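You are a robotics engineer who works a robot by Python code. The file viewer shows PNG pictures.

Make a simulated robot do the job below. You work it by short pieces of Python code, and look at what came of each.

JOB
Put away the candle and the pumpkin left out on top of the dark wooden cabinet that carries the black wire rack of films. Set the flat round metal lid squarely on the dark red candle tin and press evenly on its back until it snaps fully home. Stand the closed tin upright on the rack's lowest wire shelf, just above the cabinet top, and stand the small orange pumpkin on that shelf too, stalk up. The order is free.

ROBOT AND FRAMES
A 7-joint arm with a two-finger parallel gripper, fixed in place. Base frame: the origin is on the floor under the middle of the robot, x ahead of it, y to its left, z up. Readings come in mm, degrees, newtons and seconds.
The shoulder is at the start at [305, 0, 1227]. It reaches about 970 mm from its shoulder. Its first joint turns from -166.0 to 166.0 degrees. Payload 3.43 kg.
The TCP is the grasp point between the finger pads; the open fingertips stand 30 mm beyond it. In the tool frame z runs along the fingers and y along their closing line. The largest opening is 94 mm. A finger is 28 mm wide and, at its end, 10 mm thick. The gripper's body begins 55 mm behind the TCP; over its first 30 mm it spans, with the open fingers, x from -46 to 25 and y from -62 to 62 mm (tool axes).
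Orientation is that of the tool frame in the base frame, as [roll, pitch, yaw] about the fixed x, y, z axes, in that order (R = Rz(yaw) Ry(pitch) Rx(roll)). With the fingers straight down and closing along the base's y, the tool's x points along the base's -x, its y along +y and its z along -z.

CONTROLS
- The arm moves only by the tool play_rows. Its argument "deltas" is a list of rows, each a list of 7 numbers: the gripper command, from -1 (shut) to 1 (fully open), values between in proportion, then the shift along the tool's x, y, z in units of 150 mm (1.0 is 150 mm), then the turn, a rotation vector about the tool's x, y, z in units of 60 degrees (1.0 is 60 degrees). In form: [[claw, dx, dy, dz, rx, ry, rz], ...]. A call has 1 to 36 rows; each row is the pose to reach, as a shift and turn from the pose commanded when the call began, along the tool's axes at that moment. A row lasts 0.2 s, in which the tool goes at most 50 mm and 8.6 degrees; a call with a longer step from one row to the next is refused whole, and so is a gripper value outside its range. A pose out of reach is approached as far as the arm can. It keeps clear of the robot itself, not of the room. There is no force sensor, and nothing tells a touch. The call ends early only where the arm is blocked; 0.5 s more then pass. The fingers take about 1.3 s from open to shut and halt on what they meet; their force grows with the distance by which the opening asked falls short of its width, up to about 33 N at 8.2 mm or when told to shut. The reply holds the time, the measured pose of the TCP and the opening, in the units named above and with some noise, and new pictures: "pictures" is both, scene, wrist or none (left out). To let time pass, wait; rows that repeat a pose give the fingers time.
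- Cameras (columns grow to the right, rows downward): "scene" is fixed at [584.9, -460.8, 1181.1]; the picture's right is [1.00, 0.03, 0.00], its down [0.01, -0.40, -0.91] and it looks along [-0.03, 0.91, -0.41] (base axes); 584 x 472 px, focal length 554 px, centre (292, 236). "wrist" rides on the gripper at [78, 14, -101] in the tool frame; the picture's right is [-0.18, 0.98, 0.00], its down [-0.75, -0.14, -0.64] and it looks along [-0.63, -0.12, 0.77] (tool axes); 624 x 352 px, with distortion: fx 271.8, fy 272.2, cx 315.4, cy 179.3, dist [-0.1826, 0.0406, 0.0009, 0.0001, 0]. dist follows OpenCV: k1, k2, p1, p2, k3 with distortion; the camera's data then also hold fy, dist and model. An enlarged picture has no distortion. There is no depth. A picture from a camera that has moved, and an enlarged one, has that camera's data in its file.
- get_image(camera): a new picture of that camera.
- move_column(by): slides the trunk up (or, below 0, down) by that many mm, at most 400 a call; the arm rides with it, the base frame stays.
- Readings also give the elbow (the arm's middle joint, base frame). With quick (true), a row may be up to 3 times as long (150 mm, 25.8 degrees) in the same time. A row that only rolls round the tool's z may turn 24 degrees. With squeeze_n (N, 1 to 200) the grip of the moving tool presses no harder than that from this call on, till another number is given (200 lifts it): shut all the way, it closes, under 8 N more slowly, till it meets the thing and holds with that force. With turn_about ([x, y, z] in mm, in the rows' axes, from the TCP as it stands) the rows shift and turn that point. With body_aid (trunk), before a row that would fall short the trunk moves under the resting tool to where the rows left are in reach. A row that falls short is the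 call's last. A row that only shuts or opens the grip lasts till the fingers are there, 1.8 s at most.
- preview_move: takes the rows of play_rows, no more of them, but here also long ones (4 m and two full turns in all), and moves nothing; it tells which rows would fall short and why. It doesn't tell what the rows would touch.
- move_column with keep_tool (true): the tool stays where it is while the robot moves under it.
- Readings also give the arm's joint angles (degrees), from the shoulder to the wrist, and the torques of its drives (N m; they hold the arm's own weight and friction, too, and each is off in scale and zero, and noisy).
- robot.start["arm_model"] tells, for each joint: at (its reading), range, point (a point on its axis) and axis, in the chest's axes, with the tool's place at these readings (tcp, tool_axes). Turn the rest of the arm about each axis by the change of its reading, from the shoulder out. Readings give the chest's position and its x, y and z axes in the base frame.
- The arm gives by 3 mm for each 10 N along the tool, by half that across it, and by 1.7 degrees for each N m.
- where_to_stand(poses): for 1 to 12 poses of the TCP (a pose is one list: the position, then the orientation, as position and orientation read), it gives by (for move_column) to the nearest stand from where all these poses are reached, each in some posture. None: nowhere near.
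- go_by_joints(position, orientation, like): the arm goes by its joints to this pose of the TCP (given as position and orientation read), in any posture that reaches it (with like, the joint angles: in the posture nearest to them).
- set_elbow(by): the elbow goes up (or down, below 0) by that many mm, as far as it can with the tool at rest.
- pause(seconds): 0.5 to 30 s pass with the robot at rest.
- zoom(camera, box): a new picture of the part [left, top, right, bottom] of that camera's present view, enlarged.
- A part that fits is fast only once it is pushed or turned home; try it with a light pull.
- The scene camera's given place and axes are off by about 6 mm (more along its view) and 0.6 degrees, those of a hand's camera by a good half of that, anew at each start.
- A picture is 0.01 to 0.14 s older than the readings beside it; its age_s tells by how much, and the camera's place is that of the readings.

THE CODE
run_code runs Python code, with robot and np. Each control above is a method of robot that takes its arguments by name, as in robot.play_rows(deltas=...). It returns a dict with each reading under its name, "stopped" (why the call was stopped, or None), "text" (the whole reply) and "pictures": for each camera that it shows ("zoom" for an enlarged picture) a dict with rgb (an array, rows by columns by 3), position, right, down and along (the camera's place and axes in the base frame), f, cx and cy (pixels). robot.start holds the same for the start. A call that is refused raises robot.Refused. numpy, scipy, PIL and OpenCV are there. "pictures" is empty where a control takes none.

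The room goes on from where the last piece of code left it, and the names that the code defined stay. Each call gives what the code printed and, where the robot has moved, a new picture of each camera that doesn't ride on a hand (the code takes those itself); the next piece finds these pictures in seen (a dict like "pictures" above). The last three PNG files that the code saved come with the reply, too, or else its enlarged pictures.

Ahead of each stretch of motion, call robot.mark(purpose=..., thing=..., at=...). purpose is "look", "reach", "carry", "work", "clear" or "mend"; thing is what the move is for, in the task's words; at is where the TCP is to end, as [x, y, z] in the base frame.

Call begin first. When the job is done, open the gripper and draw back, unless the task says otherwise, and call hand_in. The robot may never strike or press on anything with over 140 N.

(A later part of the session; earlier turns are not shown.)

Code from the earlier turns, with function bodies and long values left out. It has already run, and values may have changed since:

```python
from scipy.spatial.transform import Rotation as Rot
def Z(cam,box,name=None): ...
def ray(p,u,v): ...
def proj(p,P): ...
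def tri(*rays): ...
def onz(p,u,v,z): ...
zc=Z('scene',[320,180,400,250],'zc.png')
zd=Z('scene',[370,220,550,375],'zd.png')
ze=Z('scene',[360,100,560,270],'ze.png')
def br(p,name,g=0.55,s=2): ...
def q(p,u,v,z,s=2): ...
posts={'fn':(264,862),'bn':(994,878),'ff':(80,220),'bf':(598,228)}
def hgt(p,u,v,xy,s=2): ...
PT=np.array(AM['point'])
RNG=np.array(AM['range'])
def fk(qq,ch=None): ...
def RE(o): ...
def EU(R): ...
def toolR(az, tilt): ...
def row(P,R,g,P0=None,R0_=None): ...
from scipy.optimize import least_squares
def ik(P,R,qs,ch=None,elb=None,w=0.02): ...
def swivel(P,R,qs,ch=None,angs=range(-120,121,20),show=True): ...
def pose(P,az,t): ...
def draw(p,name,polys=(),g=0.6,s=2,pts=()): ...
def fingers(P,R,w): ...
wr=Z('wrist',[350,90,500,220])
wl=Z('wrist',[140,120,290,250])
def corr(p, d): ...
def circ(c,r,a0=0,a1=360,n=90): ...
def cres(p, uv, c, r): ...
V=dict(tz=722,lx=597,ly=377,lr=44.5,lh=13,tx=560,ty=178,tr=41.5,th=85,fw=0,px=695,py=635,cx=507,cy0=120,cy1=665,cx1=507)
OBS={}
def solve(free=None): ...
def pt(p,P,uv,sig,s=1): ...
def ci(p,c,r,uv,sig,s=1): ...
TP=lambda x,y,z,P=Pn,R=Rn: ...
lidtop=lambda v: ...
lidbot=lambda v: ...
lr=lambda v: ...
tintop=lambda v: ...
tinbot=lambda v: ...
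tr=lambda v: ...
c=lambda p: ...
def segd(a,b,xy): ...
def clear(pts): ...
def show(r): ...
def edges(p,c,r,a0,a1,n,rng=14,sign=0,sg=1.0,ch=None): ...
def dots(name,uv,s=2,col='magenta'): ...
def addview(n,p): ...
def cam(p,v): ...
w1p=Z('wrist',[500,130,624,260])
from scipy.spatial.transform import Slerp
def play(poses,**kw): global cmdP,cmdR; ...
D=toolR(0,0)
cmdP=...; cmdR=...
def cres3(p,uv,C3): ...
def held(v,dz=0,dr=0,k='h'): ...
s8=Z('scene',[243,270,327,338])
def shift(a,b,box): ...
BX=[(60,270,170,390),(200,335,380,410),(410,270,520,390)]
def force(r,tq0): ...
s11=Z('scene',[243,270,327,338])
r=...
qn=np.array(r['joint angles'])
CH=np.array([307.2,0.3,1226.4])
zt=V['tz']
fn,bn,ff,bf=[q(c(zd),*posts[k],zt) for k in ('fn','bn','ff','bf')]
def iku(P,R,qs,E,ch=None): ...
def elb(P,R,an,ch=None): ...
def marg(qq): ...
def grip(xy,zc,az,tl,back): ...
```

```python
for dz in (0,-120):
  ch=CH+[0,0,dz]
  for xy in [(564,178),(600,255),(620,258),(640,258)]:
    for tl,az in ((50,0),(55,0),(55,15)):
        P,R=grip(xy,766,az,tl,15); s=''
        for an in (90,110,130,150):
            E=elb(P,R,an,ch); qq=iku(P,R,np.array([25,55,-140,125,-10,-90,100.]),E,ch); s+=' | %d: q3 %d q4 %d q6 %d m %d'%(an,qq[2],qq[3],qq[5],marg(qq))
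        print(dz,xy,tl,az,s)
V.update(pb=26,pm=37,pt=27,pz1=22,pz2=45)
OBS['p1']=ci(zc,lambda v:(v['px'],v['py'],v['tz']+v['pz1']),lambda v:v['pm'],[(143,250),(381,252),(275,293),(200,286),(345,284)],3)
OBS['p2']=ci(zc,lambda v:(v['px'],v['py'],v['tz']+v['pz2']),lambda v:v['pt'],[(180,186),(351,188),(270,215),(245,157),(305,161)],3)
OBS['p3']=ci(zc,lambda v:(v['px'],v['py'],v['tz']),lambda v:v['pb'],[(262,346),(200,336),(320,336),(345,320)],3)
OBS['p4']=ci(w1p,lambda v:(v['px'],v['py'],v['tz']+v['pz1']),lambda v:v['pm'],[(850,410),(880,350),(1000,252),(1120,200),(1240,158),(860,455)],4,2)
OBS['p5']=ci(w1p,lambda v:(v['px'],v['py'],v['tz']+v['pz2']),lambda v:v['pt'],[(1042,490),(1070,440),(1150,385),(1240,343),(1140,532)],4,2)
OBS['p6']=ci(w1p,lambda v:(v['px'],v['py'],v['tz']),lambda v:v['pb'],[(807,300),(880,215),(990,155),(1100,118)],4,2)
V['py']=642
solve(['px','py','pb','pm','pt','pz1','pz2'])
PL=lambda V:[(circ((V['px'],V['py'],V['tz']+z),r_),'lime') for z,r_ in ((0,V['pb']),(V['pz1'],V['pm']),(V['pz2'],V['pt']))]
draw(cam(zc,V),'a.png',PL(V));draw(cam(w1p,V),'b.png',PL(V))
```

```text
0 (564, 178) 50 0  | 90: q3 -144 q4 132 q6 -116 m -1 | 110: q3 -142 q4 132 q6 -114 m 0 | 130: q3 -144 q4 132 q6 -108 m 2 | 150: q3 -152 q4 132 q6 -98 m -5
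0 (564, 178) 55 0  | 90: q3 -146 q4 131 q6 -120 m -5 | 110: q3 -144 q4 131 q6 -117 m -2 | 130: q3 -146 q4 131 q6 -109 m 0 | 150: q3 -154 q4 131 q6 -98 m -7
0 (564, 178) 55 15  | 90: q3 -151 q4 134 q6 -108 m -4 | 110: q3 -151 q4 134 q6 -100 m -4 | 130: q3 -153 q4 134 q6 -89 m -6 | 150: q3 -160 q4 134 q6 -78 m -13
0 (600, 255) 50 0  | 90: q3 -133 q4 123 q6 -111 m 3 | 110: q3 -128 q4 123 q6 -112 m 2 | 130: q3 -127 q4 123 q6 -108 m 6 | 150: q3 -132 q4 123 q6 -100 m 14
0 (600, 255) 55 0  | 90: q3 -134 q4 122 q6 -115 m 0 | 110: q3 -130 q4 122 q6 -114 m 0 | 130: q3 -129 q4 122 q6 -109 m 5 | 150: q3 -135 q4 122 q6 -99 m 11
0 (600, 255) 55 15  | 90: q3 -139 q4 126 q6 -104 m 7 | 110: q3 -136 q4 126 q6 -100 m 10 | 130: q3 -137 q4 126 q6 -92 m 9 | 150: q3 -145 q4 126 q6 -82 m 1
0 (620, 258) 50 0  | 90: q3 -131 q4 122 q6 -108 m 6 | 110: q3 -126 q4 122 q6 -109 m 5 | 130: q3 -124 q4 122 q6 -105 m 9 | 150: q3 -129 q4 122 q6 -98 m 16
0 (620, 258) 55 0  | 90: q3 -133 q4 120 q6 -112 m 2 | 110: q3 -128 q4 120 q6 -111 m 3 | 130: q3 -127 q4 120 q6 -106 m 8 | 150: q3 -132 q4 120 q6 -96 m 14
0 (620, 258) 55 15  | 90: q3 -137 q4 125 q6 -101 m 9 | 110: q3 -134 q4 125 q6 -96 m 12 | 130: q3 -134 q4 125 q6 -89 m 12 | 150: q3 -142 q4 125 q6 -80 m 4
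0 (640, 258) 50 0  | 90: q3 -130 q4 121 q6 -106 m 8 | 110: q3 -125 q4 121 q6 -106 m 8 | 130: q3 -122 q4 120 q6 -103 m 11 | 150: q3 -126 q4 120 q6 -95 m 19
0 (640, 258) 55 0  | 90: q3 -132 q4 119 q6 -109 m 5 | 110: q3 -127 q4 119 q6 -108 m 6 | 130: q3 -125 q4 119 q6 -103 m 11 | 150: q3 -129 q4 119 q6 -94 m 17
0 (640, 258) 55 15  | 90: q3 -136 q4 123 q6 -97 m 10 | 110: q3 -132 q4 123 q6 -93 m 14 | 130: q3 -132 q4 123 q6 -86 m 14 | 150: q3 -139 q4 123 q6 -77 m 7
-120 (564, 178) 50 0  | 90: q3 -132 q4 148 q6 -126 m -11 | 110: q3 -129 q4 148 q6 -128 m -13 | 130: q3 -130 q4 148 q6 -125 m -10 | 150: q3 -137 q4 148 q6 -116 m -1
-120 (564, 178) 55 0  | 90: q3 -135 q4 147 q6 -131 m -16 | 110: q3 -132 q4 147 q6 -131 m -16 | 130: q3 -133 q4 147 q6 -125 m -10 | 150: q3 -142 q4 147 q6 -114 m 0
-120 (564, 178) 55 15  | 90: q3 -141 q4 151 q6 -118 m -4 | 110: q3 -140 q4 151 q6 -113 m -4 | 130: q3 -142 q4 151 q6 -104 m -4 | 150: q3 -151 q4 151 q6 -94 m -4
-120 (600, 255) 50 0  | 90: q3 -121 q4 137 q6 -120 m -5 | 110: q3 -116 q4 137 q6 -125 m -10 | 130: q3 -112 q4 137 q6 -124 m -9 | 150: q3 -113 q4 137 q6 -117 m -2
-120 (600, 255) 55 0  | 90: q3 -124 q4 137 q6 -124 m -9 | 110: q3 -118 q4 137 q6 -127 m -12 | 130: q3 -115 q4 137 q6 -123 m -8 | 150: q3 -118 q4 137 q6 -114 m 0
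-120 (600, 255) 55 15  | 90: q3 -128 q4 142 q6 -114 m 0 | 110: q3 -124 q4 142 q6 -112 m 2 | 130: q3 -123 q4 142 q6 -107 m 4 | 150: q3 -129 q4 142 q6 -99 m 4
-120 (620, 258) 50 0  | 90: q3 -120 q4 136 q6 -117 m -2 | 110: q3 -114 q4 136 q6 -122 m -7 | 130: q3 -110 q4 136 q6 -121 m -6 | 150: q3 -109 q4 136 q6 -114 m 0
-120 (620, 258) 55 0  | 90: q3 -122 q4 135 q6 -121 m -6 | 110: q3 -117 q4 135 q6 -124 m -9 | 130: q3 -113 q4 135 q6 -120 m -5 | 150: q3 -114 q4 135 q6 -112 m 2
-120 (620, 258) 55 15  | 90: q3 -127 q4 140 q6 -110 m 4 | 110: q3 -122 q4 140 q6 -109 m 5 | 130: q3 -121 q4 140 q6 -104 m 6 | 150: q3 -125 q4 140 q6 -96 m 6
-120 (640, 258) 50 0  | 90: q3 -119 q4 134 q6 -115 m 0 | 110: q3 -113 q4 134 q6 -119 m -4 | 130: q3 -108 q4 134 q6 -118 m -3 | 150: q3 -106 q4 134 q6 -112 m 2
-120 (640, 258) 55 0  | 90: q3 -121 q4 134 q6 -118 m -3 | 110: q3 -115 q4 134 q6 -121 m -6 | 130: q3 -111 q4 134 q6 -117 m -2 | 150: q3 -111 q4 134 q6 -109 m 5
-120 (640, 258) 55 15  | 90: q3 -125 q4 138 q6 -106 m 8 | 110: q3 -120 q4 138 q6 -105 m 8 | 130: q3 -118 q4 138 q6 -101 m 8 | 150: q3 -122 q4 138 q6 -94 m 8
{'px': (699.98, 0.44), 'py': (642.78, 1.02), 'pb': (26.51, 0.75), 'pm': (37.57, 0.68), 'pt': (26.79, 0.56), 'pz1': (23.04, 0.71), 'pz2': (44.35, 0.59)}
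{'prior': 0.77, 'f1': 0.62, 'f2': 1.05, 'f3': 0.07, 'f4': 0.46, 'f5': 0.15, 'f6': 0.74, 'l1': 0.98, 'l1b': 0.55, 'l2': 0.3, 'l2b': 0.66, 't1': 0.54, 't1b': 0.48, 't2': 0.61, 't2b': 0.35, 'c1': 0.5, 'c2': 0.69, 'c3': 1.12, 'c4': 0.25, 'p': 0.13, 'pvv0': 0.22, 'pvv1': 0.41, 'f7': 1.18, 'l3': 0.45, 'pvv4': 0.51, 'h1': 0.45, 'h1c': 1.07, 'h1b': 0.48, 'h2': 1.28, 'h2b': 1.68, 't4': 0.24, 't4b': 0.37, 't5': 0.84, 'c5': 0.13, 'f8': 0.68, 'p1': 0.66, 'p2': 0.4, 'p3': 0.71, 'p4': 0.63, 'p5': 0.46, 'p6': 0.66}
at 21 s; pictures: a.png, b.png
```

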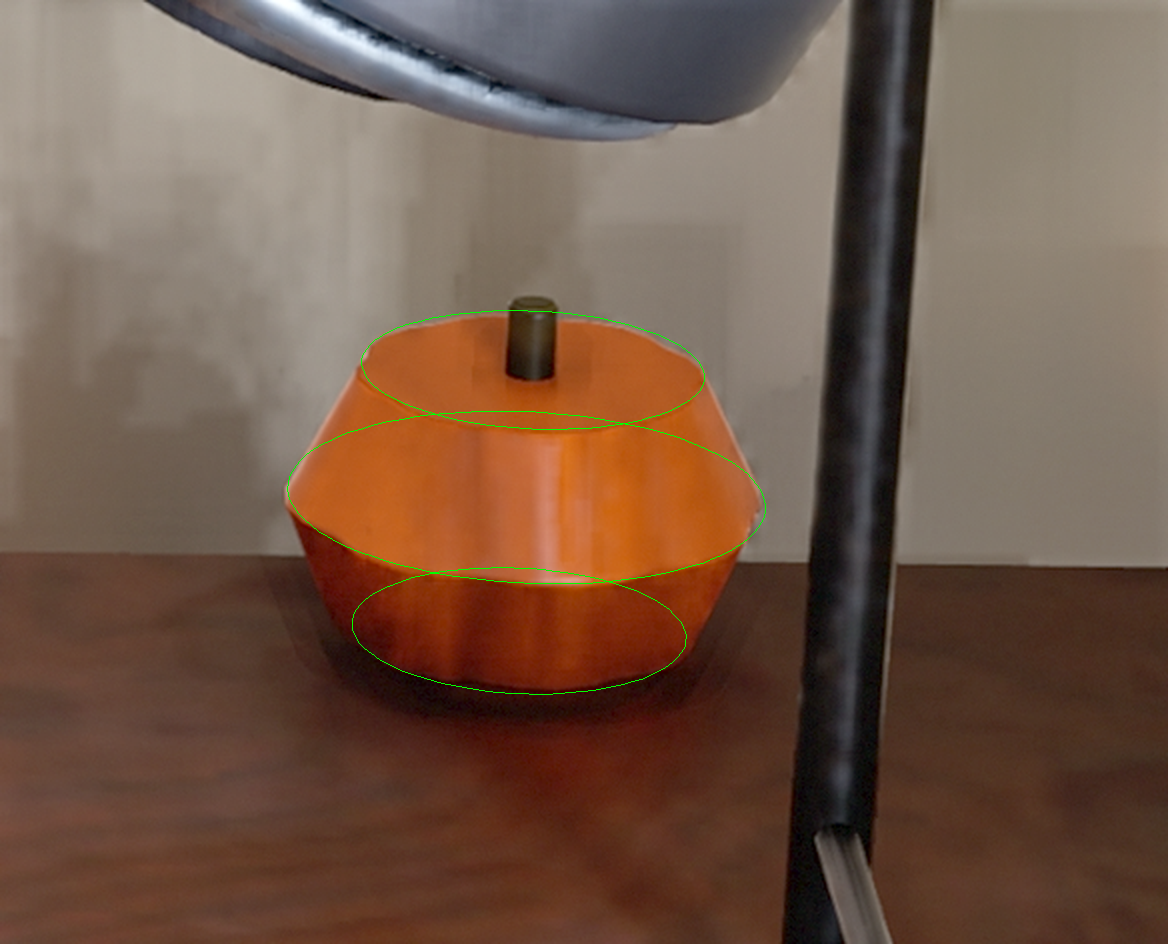

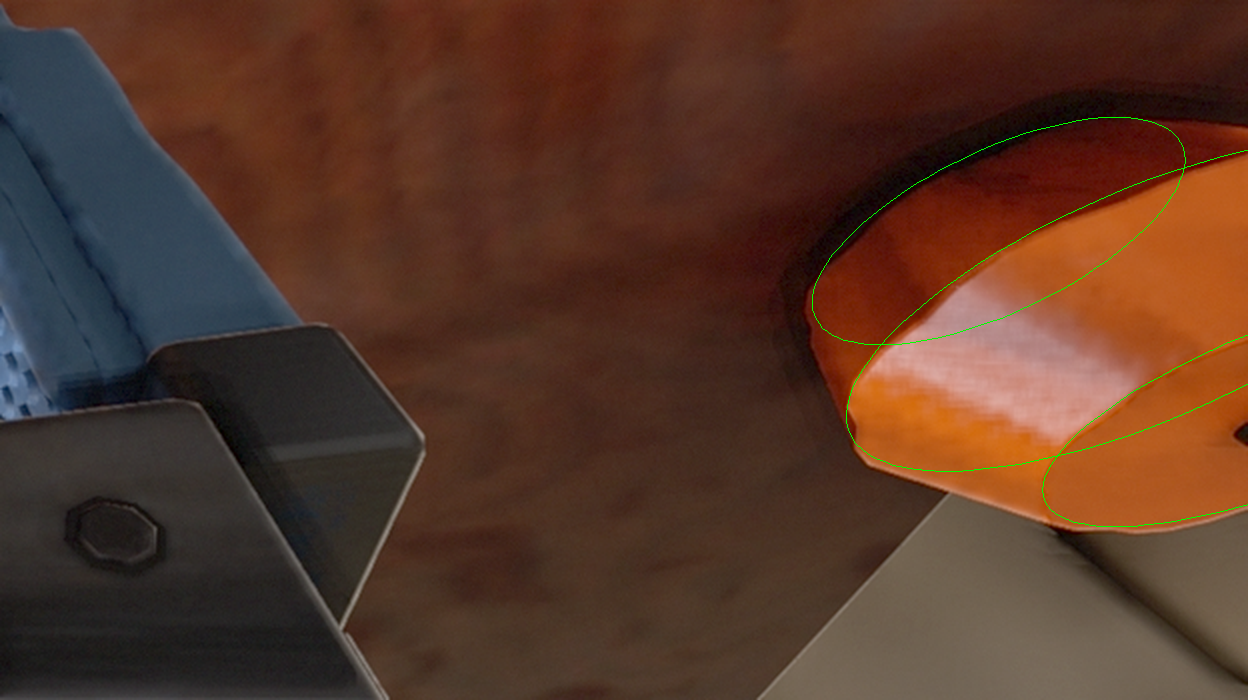

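```python
def sim(poses,qs,P0=None,R0_=None,ch=None,every=1):
    qq=np.array(qs,float); p0=cmdP if P0 is None else P0; r0=cmdR if R0_ is None else R0_
    for k,(P,R,g) in enumerate(poses):
        st=np.linalg.norm(np.array(P)-p0); an=np.linalg.norm(Rot.from_matrix(r0.T@R).as_rotvec(degrees=True))
        sl=Slerp([0,1],Rot.from_matrix([r0,R]))
        for t in (.5,1): qq,e,pts=ik(p0+(np.array(P)-p0)*t,sl(t).as_matrix(),qq,ch)
        if k%every==0 or k==len(poses)-1 or st>49 or an>8.5: print(k,np.array(P),'step %.0f %.1f'%(st,an),'q',qq.round(),'m %.0f e %.1f'%(marg(qq),e),'E',pts[3].round(),np.array(clear(pts)).round())
        p0=np.array(P,float); r0=R
    return qq
TX=np.array([618,255.]); AZ=15
ua=np.array([np.cos(np.radians(AZ)),np.sin(np.radians(AZ))])
p0=np.array([563.8,177.5])
A=[(list(p0+(TX-p0)*t)+[z],toolR(AZ*t,0),-1) for t,z in ((.08,839),(.28,840),(.55,840),(.8,839),(.95,837),(1,834),(1,831.3))]
A+=[(A[-1][0],A[-1][1],1)]
def Fp(u,z,th,g=1,xy=TX,az=AZ):
    R=toolR(az,th); u_=np.array([np.cos(np.radians(az)),np.sin(np.radians(az))])
    return (np.r_[np.array(xy)+u_*u,z]-30*R[:,2],R,g)
B=[Fp(*a) for a in [(-6,806,2),(-19,809,9),(-30,808,17),(-37,805,25),(-40,802,33),(-39,798,41),(-34,792,49),(-24,783,54),(-8,771.6,55),(5,762.5,55),(12.3,757.4,55)]]
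G=B[-1][0]; print('grip',G)
def held_at(x,y,lift,az,g=-1):
    P,R=grip((x,y),766+lift,az,55,15); return (P,R,g)
C=[held_at(*a) for a in [(618,255,8,15),(622,255,28,14),(638,255,46,11),(668,255,54,7),(705,255,54,3),(742,255,53,0),(775,255,51,0),(800,255,48,0),(811,255,44,0)]]
qe=sim(A+B+C,qn)
print(robot.preview_move(deltas=[row(*a) for a in A+B+C])['text'])
```

```text
grip [606.1 251.8 774.6]
0 [568.1 183.7 839. ] step 8 1.2 q [  28.   77. -117.  134.   62.  -81.  110.] m 13 e 0.0 E [ 665. -154. 1121.] [151. 352.]
1 [579.  199.2 840. ] step 19 3.0 q [  26.   78. -116.  132.   63.  -80.  107.] m 15 e 0.0 E [ 672. -139. 1124.] [137. 333.]
2 [593.6 220.1 840. ] step 26 4.1 q [  23.   78. -114.  128.   65.  -79.  102.] m 19 e 0.0 E [ 680. -119. 1128.] [119. 308.]
3 [607.2 239.5 839. ] step 24 3.7 q [  20.   78. -113.  124.   67.  -78.   97.] m 23 e 0.0 E [ 686. -100. 1131.] [104. 285.]
4 [615.3 251.1 837. ] step 14 2.2 q [  18.   78. -112.  122.   68.  -78.   94.] m 25 e 0.0 E [ 689.  -89. 1132.] [ 95. 271.]
5 [618. 255. 834.] step 6 0.8 q [  18.   78. -113.  121.   68.  -77.   93.] m 26 e 0.0 E [ 689.  -85. 1131.] [ 92. 266.]
6 [618.  255.  831.3] step 3 0.0 q [  18.   78. -113.  120.   68.  -77.   93.] m 27 e 0.0 E [ 689.  -85. 1129.] [ 92. 266.]
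7 [618.  255.  831.3] step 0 0.0 q [  18.   78. -113.  120.   68.  -77.   93.] m 27 e 0.0 E [ 689.  -85. 1129.] [ 92. 266.]
8 [611.2 253.2 836. ] step 8 2.0 q [  18.   78. -113.  123.   65.  -78.   95.] m 24 e 0.0 E [ 689.  -86. 1131.] [102. 275.]
9 [595.1 248.9 838.6] step 17 7.0 q [  18.   78. -115.  129.   55.  -81.  103.] m 18 e 0.0 E [ 688.  -85. 1127.] [129. 305.]
10 [580.5 245.  836.7] step 15 8.0 q [  17.   77. -119.  134.   44.  -85.  111.] m 13 e 0.0 E [ 687.  -79. 1117.] [153. 338.]
11 [570.  242.1 832.2] step 12 8.0 q [  15.   75. -124.  137.   32.  -91.  117.] m 10 e 0.0 E [ 685.  -68. 1103.] [169. 369.]
12 [563.6 240.4 827.2] step 8 8.0 q [  12.   73. -128.  138.   22.  -97.  121.] m 9 e 0.0 E [ 682.  -53. 1089.] [178. 395.]
13 [561.3 239.8 820.6] step 7 8.0 q [  10.   72. -133.  138.   12. -103.  125.] m 9 e 0.0 E [ 679.  -36. 1075.] [179. 417.]
14 [563.3 240.3 811.7] step 9 8.0 q [   7.   70. -138.  135.    3. -108.  128.] m 7 e 0.0 E [ 675.  -18. 1063.] [175. 430.]
15 [571.4 242.5 800.6] step 14 5.0 q [   5.   69. -141.  132.   -2. -109.  130.] m 6 e 0.0 E [ 672.   -8. 1056.] [171. 431.]
16 [586.5 246.6 788.8] step 20 1.0 q [   5.   69. -141.  129.   -3. -107.  130.] m 6 e 0.0 E [ 673.   -8. 1057.] [168. 421.]
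17 [599.1 249.9 779.7] step 16 0.0 q [   5.   70. -141.  127.   -3. -104.  130.] m 6 e 0.0 E [ 673.  -10. 1060.] [167. 412.]
18 [606.1 251.8 774.6] step 9 0.0 q [   5.   70. -141.  126.   -3. -102.  130.] m 6 e 0.0 E [ 674.  -11. 1060.] [165. 406.]
19 [606.1 251.8 782.6] step 8 0.0 q [   6.   70. -141.  127.   -2. -103.  130.] m 6 e 0.0 E [ 676.  -12. 1065.] [165. 406.]
20 [610.1 252.  802.6] step 20 1.0 q [   6.   72. -139.  129.   -1. -104.  129.] m 8 e 0.0 E [ 680.  -15. 1074.] [163. 401.]
21 [625.9 252.7 820.6] step 24 3.0 q [   7.   73. -135.  130.    3. -105.  128.] m 10 e 0.0 E [ 683.  -21. 1084.] [160. 385.]
22 [655.8 253.5 828.6] step 31 4.0 q [   9.   74. -132.  127.    6. -104.  128.] m 11 e 0.0 E [ 686.  -29. 1093.] [152. 357.]
23 [692.7 254.4 828.6] step 37 4.0 q [  10.   75. -129.  123.    9. -101.  127.] m 14 e 0.0 E [ 687.  -36. 1099.] [137. 324.]
24 [729.7 255.  827.6] step 37 3.0 q [  11.   76. -127.  118.   11.  -98.  126.] m 17 e 0.0 E [ 689.  -41. 1105.] [119. 294.]
25 [762.7 255.  825.6] step 33 0.0 q [  11.   77. -126.  114.   12.  -93.  124.] m 21 e 0.0 E [ 691.  -46. 1114.] [102. 277.]
26 [787.7 255.  822.6] step 25 0.0 q [  12.   77. -126.  111.   13.  -89.  123.] m 21 e 0.0 E [ 692.  -49. 1118.] [ 87. 265.]
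27 [798.7 255.  818.6] step 12 0.0 q [  12.   77. -126.  109.   13.  -87.  123.] m 21 e 0.0 E [ 692.  -49. 1118.] [ 80. 261.]
every row is in reach
at 21 s; pictures: scene
```

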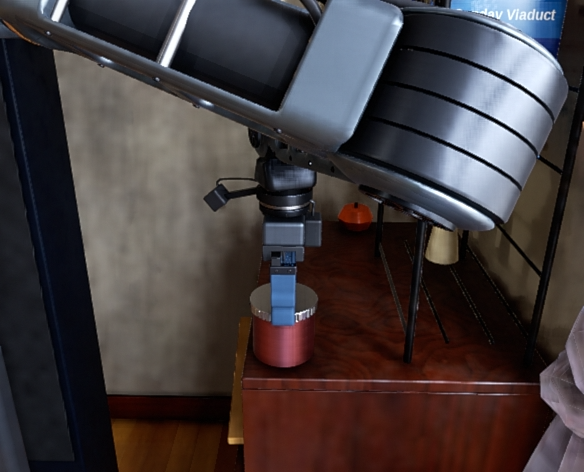

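```python
robot.mark(purpose='carry',thing='closed candle tin, to where it can be gripped from the side',at=[618,255,831])
r=play(A)
wa=robot.get_image(camera='wrist')['pictures']['wrist']; sa=Z('scene',[260,230,400,370])
if r['gripper_width']>93 and r['stopped'] is None:
    robot.mark(purpose='reach',thing='closed candle tin',at=[float(x) for x in G])
    r=play(B,squeeze_n=200)
    PG=np.array(r['position']);RG=RE(r['orientation'])
    wb=robot.get_image(camera='wrist')['pictures']['wrist']
    TL=lambda x,y,z:[(circ((x,y,z),42),'cyan'),(circ((x,y,z+69.4),45),'yellow'),(circ((x,y,z+80.1),44.7),'lime')]
    draw(cam(sa,V),'a.png',TL(618,255,730)); draw(cam(wb,V),'b.png',TL(618,255,730)+fingers(PG,RG,94))
```

```text
cmd [618.  255.  831.3] meas [616.9, 255.7, 830.1] [-179.8, 0.1, -164.8] w 94.2 elbow [687.8, -85.1, 1130.6] q [17.6, 78.0, -112.9, 120.8, 67.3, -77.4, 93.0] tq [-0.08, 17.63, 8.61, 3.66, -0.11, 0.1, 0.01] ch [308.3, 1.3, 1228.1]
cmd [606.1 251.8 774.6] meas [605.5, 251.9, 775.4] [-179.9, 54.9, -164.8] w 94.2 elbow [676.8, -5.8, 1064.2] q [4.7, 70.8, -141.3, 126.5, -2.1, -102.9, 131.2] tq [0.22, 16.59, 6.22, 5.48, -0.72, -0.48, -0.09] ch [306.9, 0.5, 1223.9]
at 25 s; pictures: scene, a.png, b.png
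```

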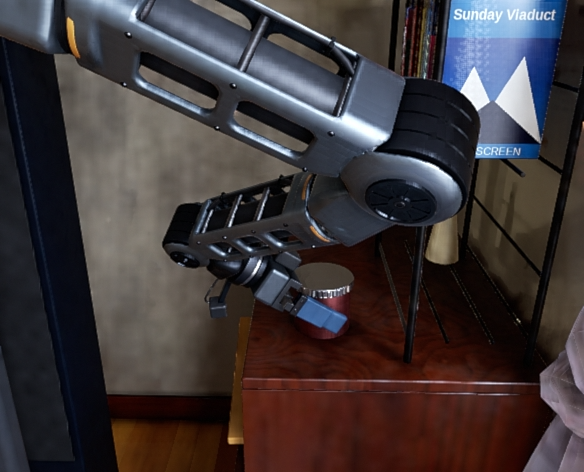

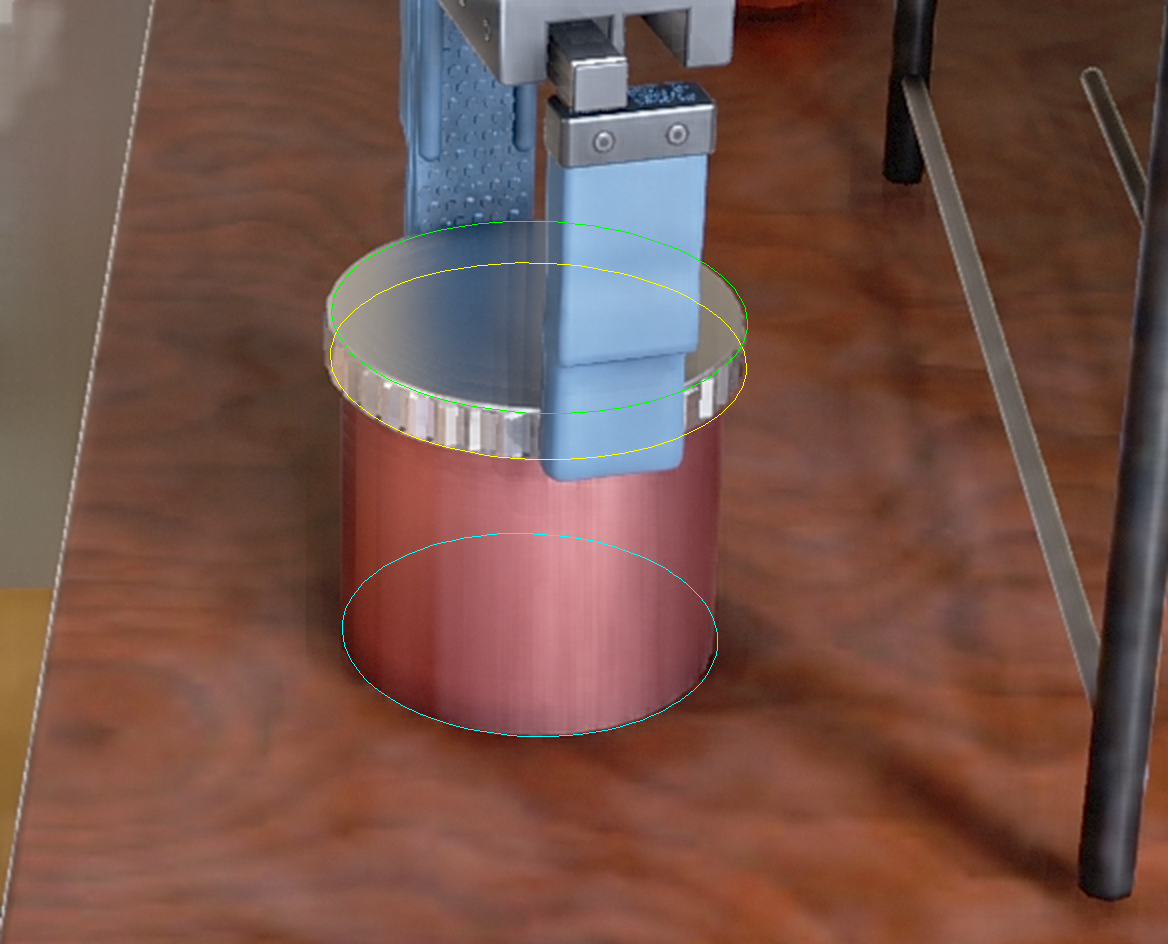

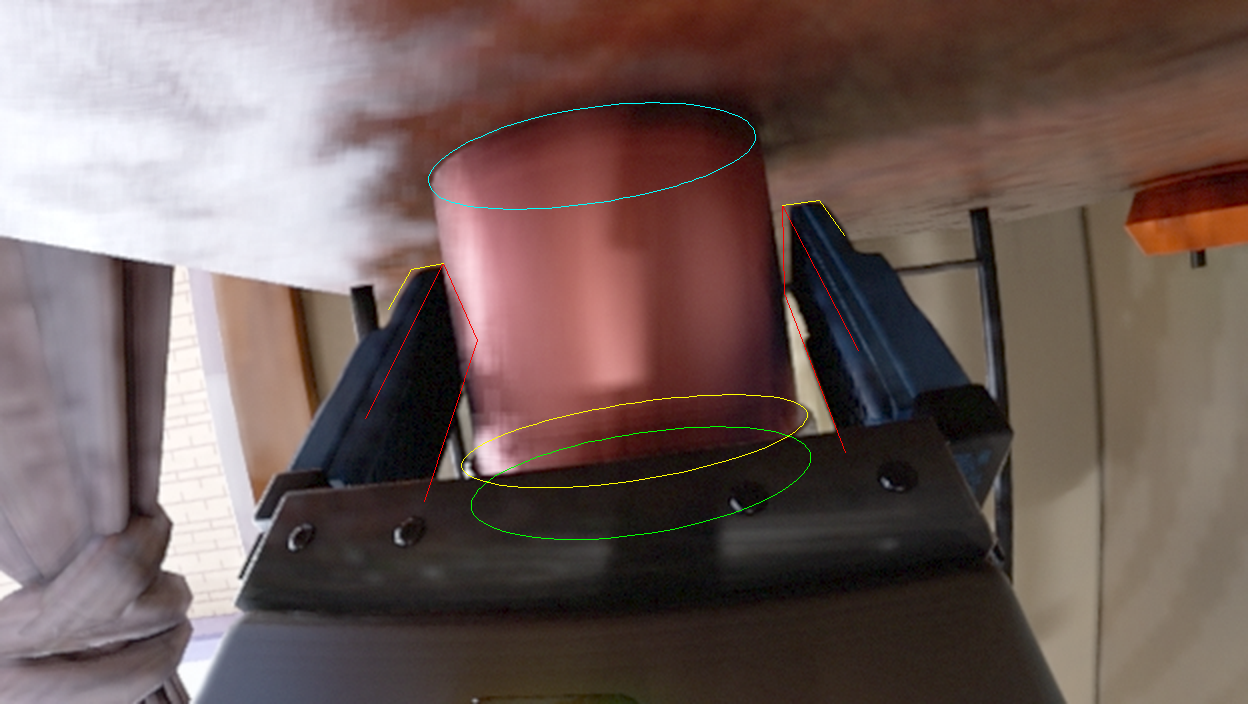

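```python
def line(a,b,n=20): return np.linspace(a,b,n)
RK=[(line([731,163,730],[731,163,1000]),'red'),(line([730,496,730],[730,496,1000]),'red'),(line([892,162,730],[892,162,1000]),'orange'),(line([891,495.5,730],[891,495.5,1000]),'orange')]
RK+=[(line([x,163,761],[x-1,496,761]),'yellow') for x in (731,781.5,842,892)]
RK+=[(line([731,163,993],[730,496,993]),'yellow'),(circ((833,426,764),28),'cyan')]
wc=Z('wrist',[420,70,624,185]); sb=Z('scene',[250,235,390,360])
draw(cam(wc,V),'a.png',RK+PL(V)); draw(cam(wb,V),'b.png',RK); draw(cam(sb,V),'c.png',TL(618,255,730))
```

```text
at 25 s; pictures: a.png, b.png, c.png
```

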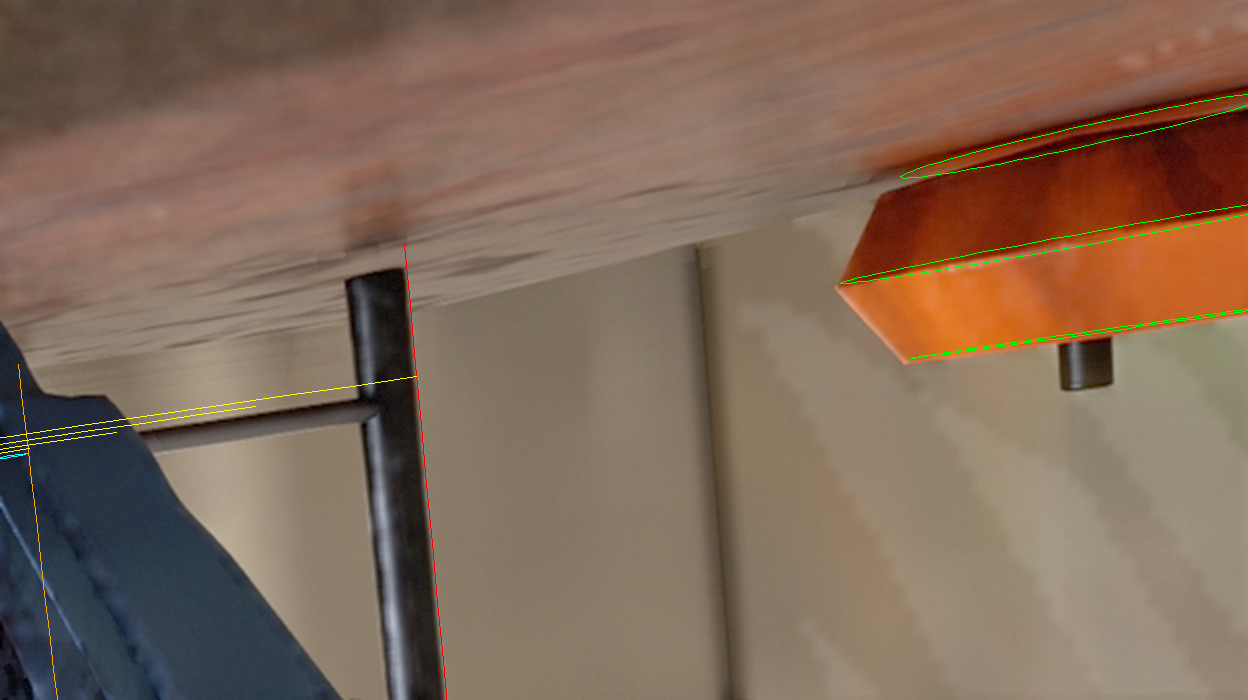

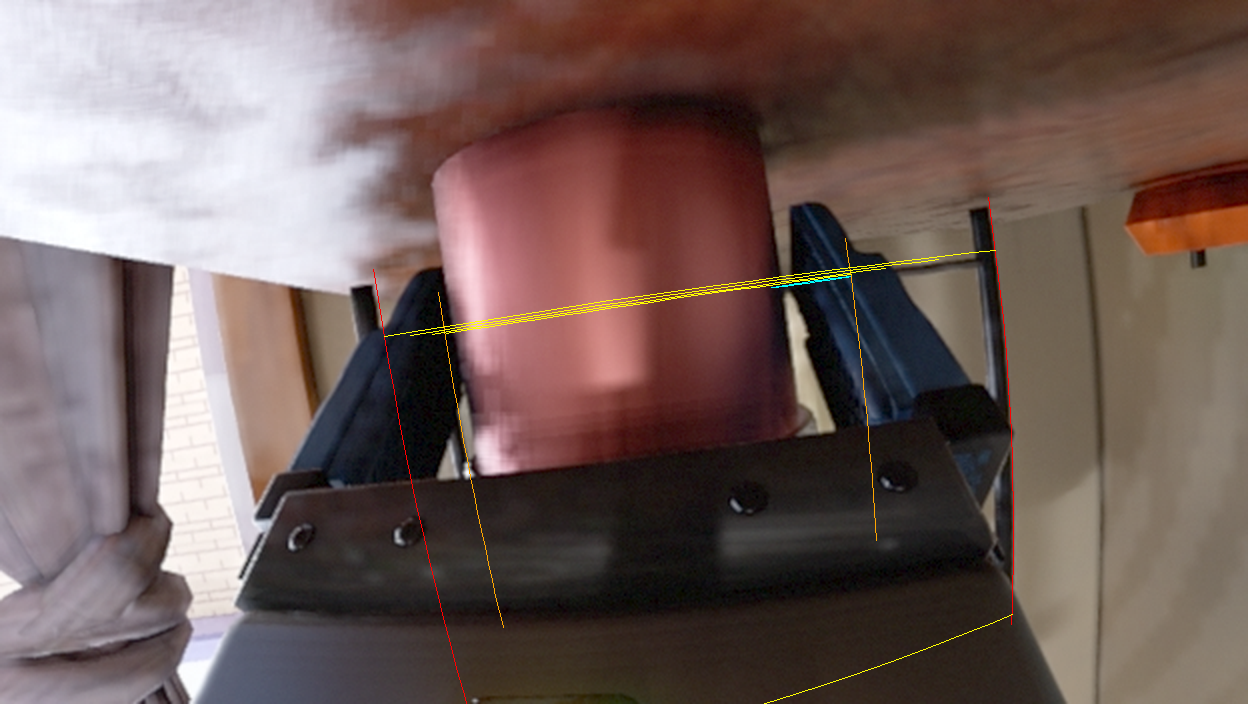

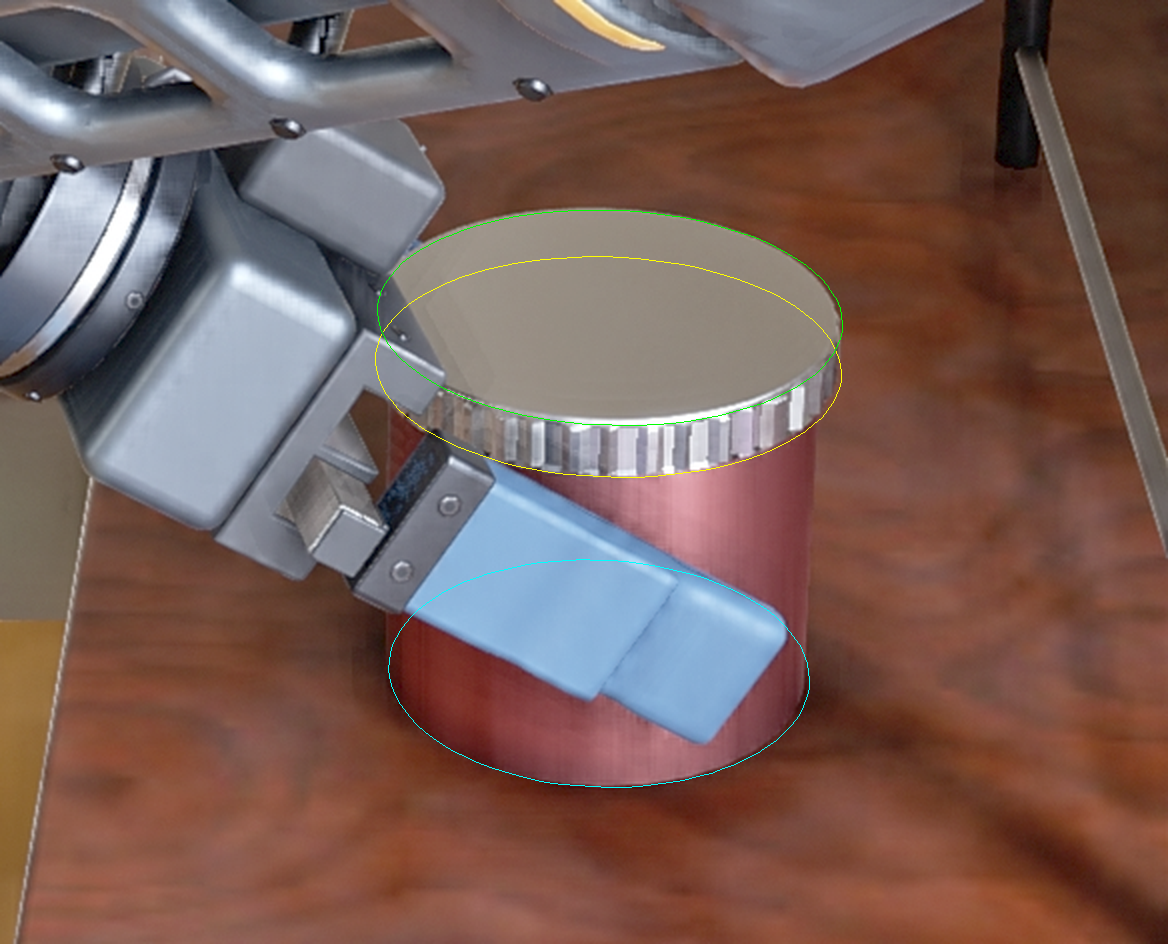

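```python
wd=Z('wrist',[140,115,220,185]); br(wd,'a.png',0.6)
ff3=tri(ray(c(zd),40,110),ray(c(wc),375/2,274/2),ray(c(wr),212,310)); print(ff3)
fn3=tri(ray(c(zd),132,431),ray(c(wb),361/2,288/2),ray(c(wl),356,282.5)); print(fn3)
ff=ff3[0]; fn=fn3[0]
print('wire at far post',hgt(c(wc),362,410,(ff[0],ff[1]-6)),hgt(c(wc),150,441,(ff[0],430)),hgt(c(zd),90,137,(ff[0],ff[1]-6)))
zf_=(ff[2]+fn[2])/2
bn=q(c(zd),*posts['bn'],zf_); bf=q(c(zd),*posts['bf'],zf_); print(bn,bf)
for zz in (765,766,767,768): print(zz,[q(c(zd),*uv,zz) for uv in [(506,743),(785,747),(251,130)]], [q(c(zd),*uv,zz) for uv in [(243,650),(985,705)]])
print('cone',q(c(zd),373,218,769),q(c(zd),574,235,769),q(c(zd),480,268,769))
print('shelf2',[hgt(c(ze),644,411,(779,fn[1])),hgt(c(ze),932,415,(839,fn[1]))])
```

```text
(array([729.1, 487.2, 735.2]), [1.0466474630202034, 0.8666441529210567, 0.7007258497597222])
(array([729.7, 155.6, 736.6]), [1.1251007813679994, 1.0958267460028321, 0.18805490398138994])
wire at far post [729.9 480.3 766.9] [731.9 426.2 766.7] [729.  481.2 765.1]
[887.9 153.6 735.9] [887.1 483.1 735.9]
765 [array([779.8, 159.2, 765. ]), array([840.1, 159.4, 765. ]), array([779. , 488.6, 765. ])] [array([728.7, 194.7, 765. ]), array([889.5, 177.1, 765. ])]
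766 [array([779.4, 157.7, 766. ]), array([839.5, 157.9, 766. ]), array([778.5, 486.3, 766. ])] [array([728.4, 193.2, 766. ]), array([888.8, 175.6, 766. ])]
767 [array([778.9, 156.2, 767. ]), array([838.9, 156.5, 767. ]), array([778.1, 484. , 767. ])] [array([728.1, 191.6, 767. ]), array([888., 174., 767.])]
768 [array([778.5, 154.8, 768. ]), array([838.2, 155. , 768. ]), array([777.6, 481.7, 768. ])] [array([727.7, 190. , 768. ]), array([887.3, 172.5, 768. ])]
cone [801.8 417.8 769. ] [856.8 408.2 769. ] [825.2 386.  769. ]
shelf2 [array([779.5, 155.5, 996.7]), array([838.8, 155.7, 996.4])]
at 25 s; pictures: a.png
```

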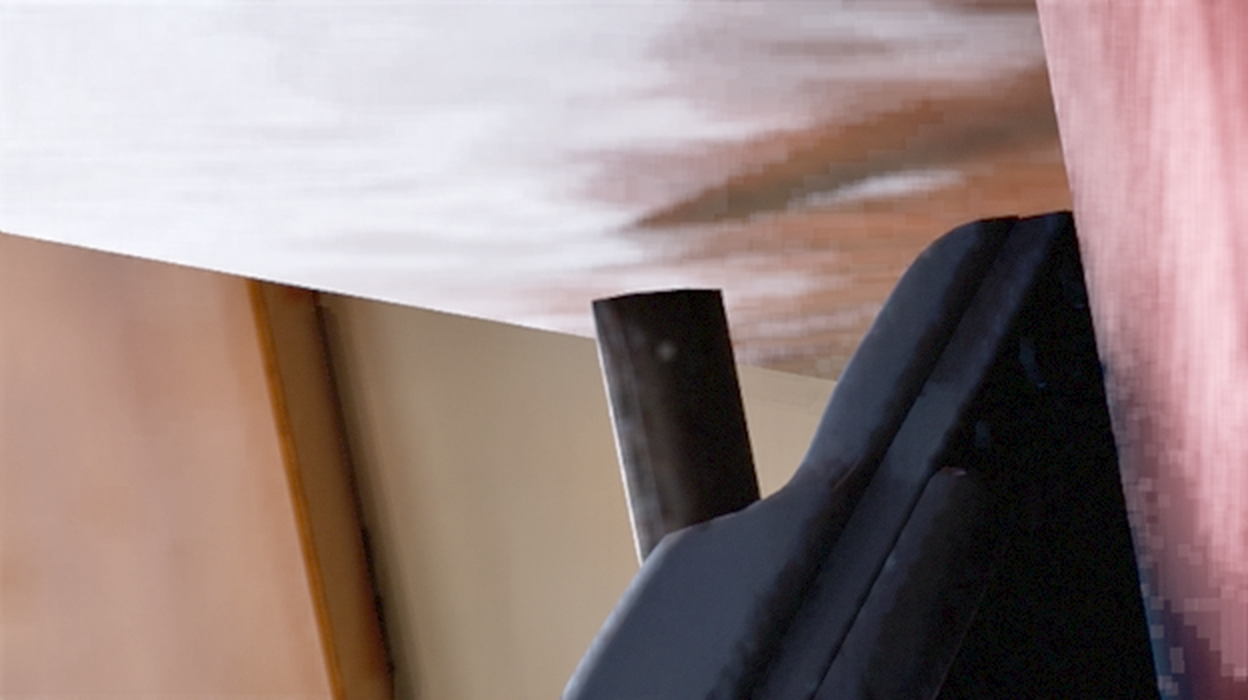

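```python
robot.mark(purpose='carry',thing='closed candle tin, to the lowest wire shelf',at=[797,245,813])
r=play([(cmdP,cmdR,-1)])
if 80<r['gripper_width']<88:
    C=[held_at(*a) for a in [(618,255,8,15),(622,255,29,14),(637,254,49,11),(666,252,58,7),(703,249,59,3),(740,247,58,0),(773,245,56,0),(797,245,52,0),(807,245,47,0),(809,245,43,0)]]
    r=play(C)
    sc=Z('scene',[390,200,560,370]); we=robot.get_image(camera='wrist')['pictures']['wrist']
    RK=[(line([x,y,736],[x,y,1000]),'red') for x in (729,889) for y in (156,486)]
    RK+=[(line([x,156,766],[x,486,766]),'yellow') for x in (729,779,839,889)]+[(circ((829.5,413,769),28),'cyan')]
    draw(cam(sc,V),'a.png',TL(809,245,773)); draw(cam(we,V),'b.png',RK+TL(809,245,773))
```

```text
cmd [606.1 251.8 774.6] meas [605.3, 252.2, 775.1] [-179.8, 54.7, -164.8] w 86.2 elbow [677.1, -5.0, 1065.8] q [4.4, 70.9, -141.5, 126.2, -1.8, -102.8, 131.7] tq [-0.62, 16.65, 6.1, 6.03, -0.89, -0.89, -0.02] ch [307.0, -0.6, 1225.2]
cmd [796.7 245.  817.6] meas [797.5, 246.0, 818.2] [-179.9, 54.9, -179.6] w 86.2 elbow [692.7, -51.2, 1125.6] q [12.4, 79.0, -127.2, 110.6, 12.7, -87.1, 124.0] tq [-0.56, 20.49, 9.47, 3.11, -1.08, -0.66, -0.03] ch [307.2, -0.7, 1225.1]
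at 29 s; pictures: scene, a.png, b.png
```

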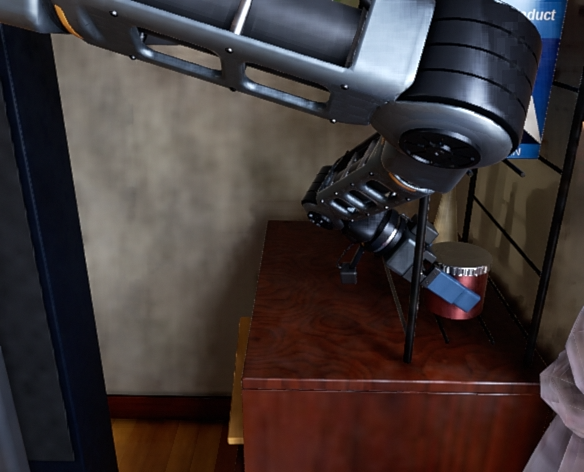

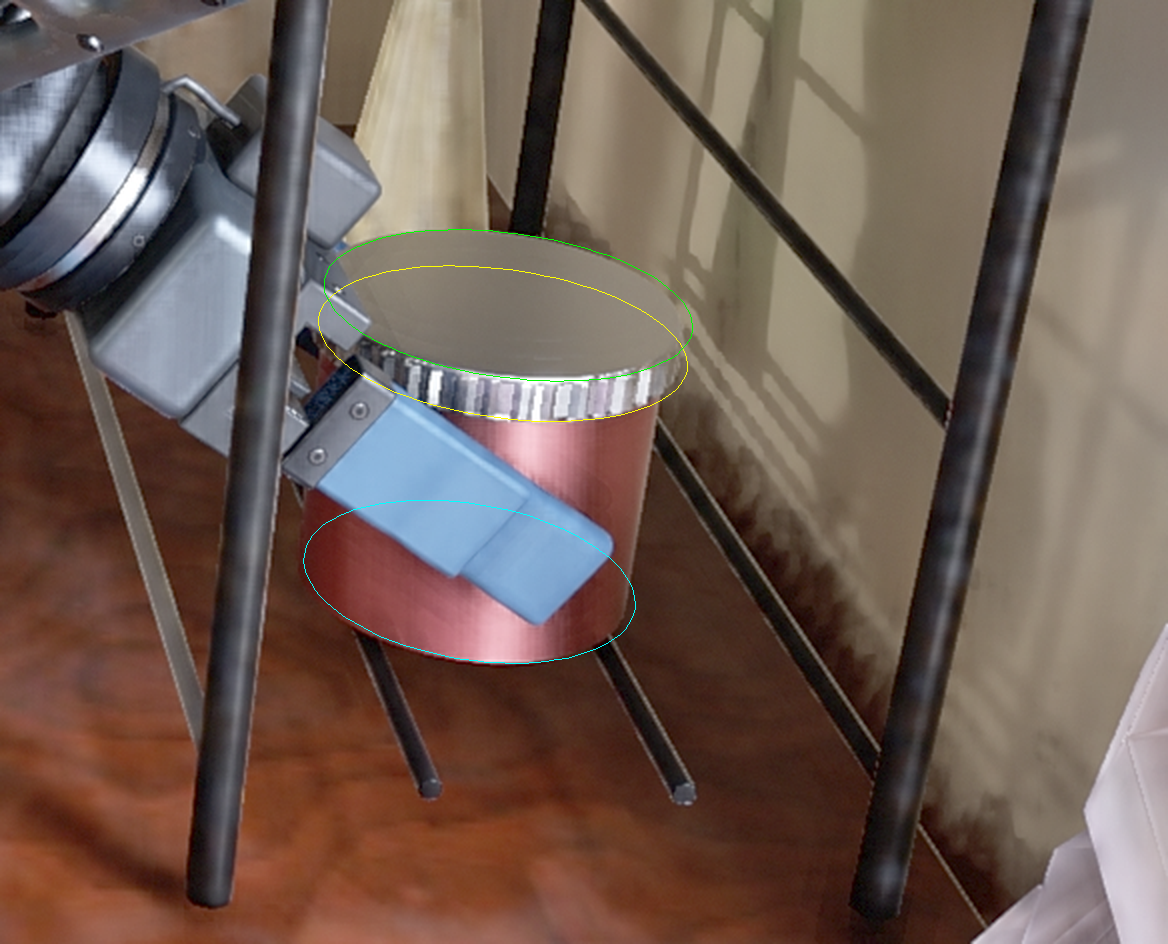

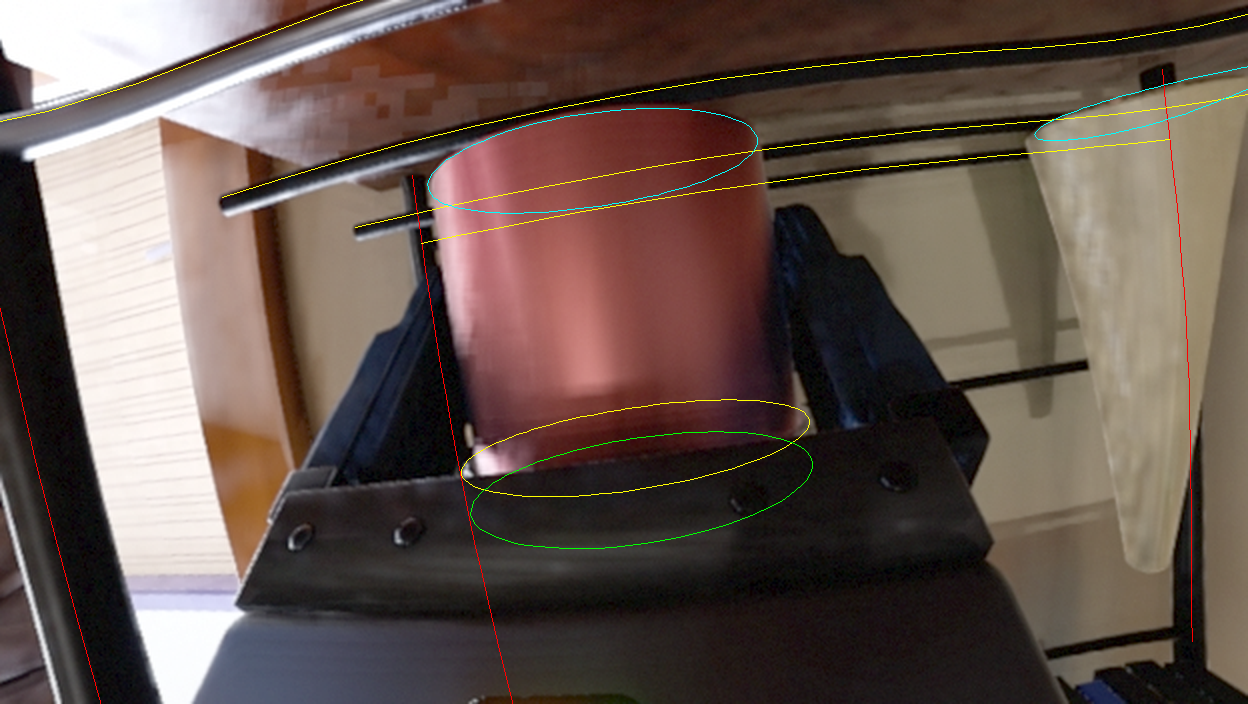

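```python
wf=Z('wrist',[200,25,400,110]); wg=Z('wrist',[490,0,624,95])
br(wf,'a.png',0.5); br(wg,'b.png',0.5); draw(cam(wg,V),'c.png',RK,g=0.5)
```

```text
at 29 s; pictures: a.png, b.png, c.png
```

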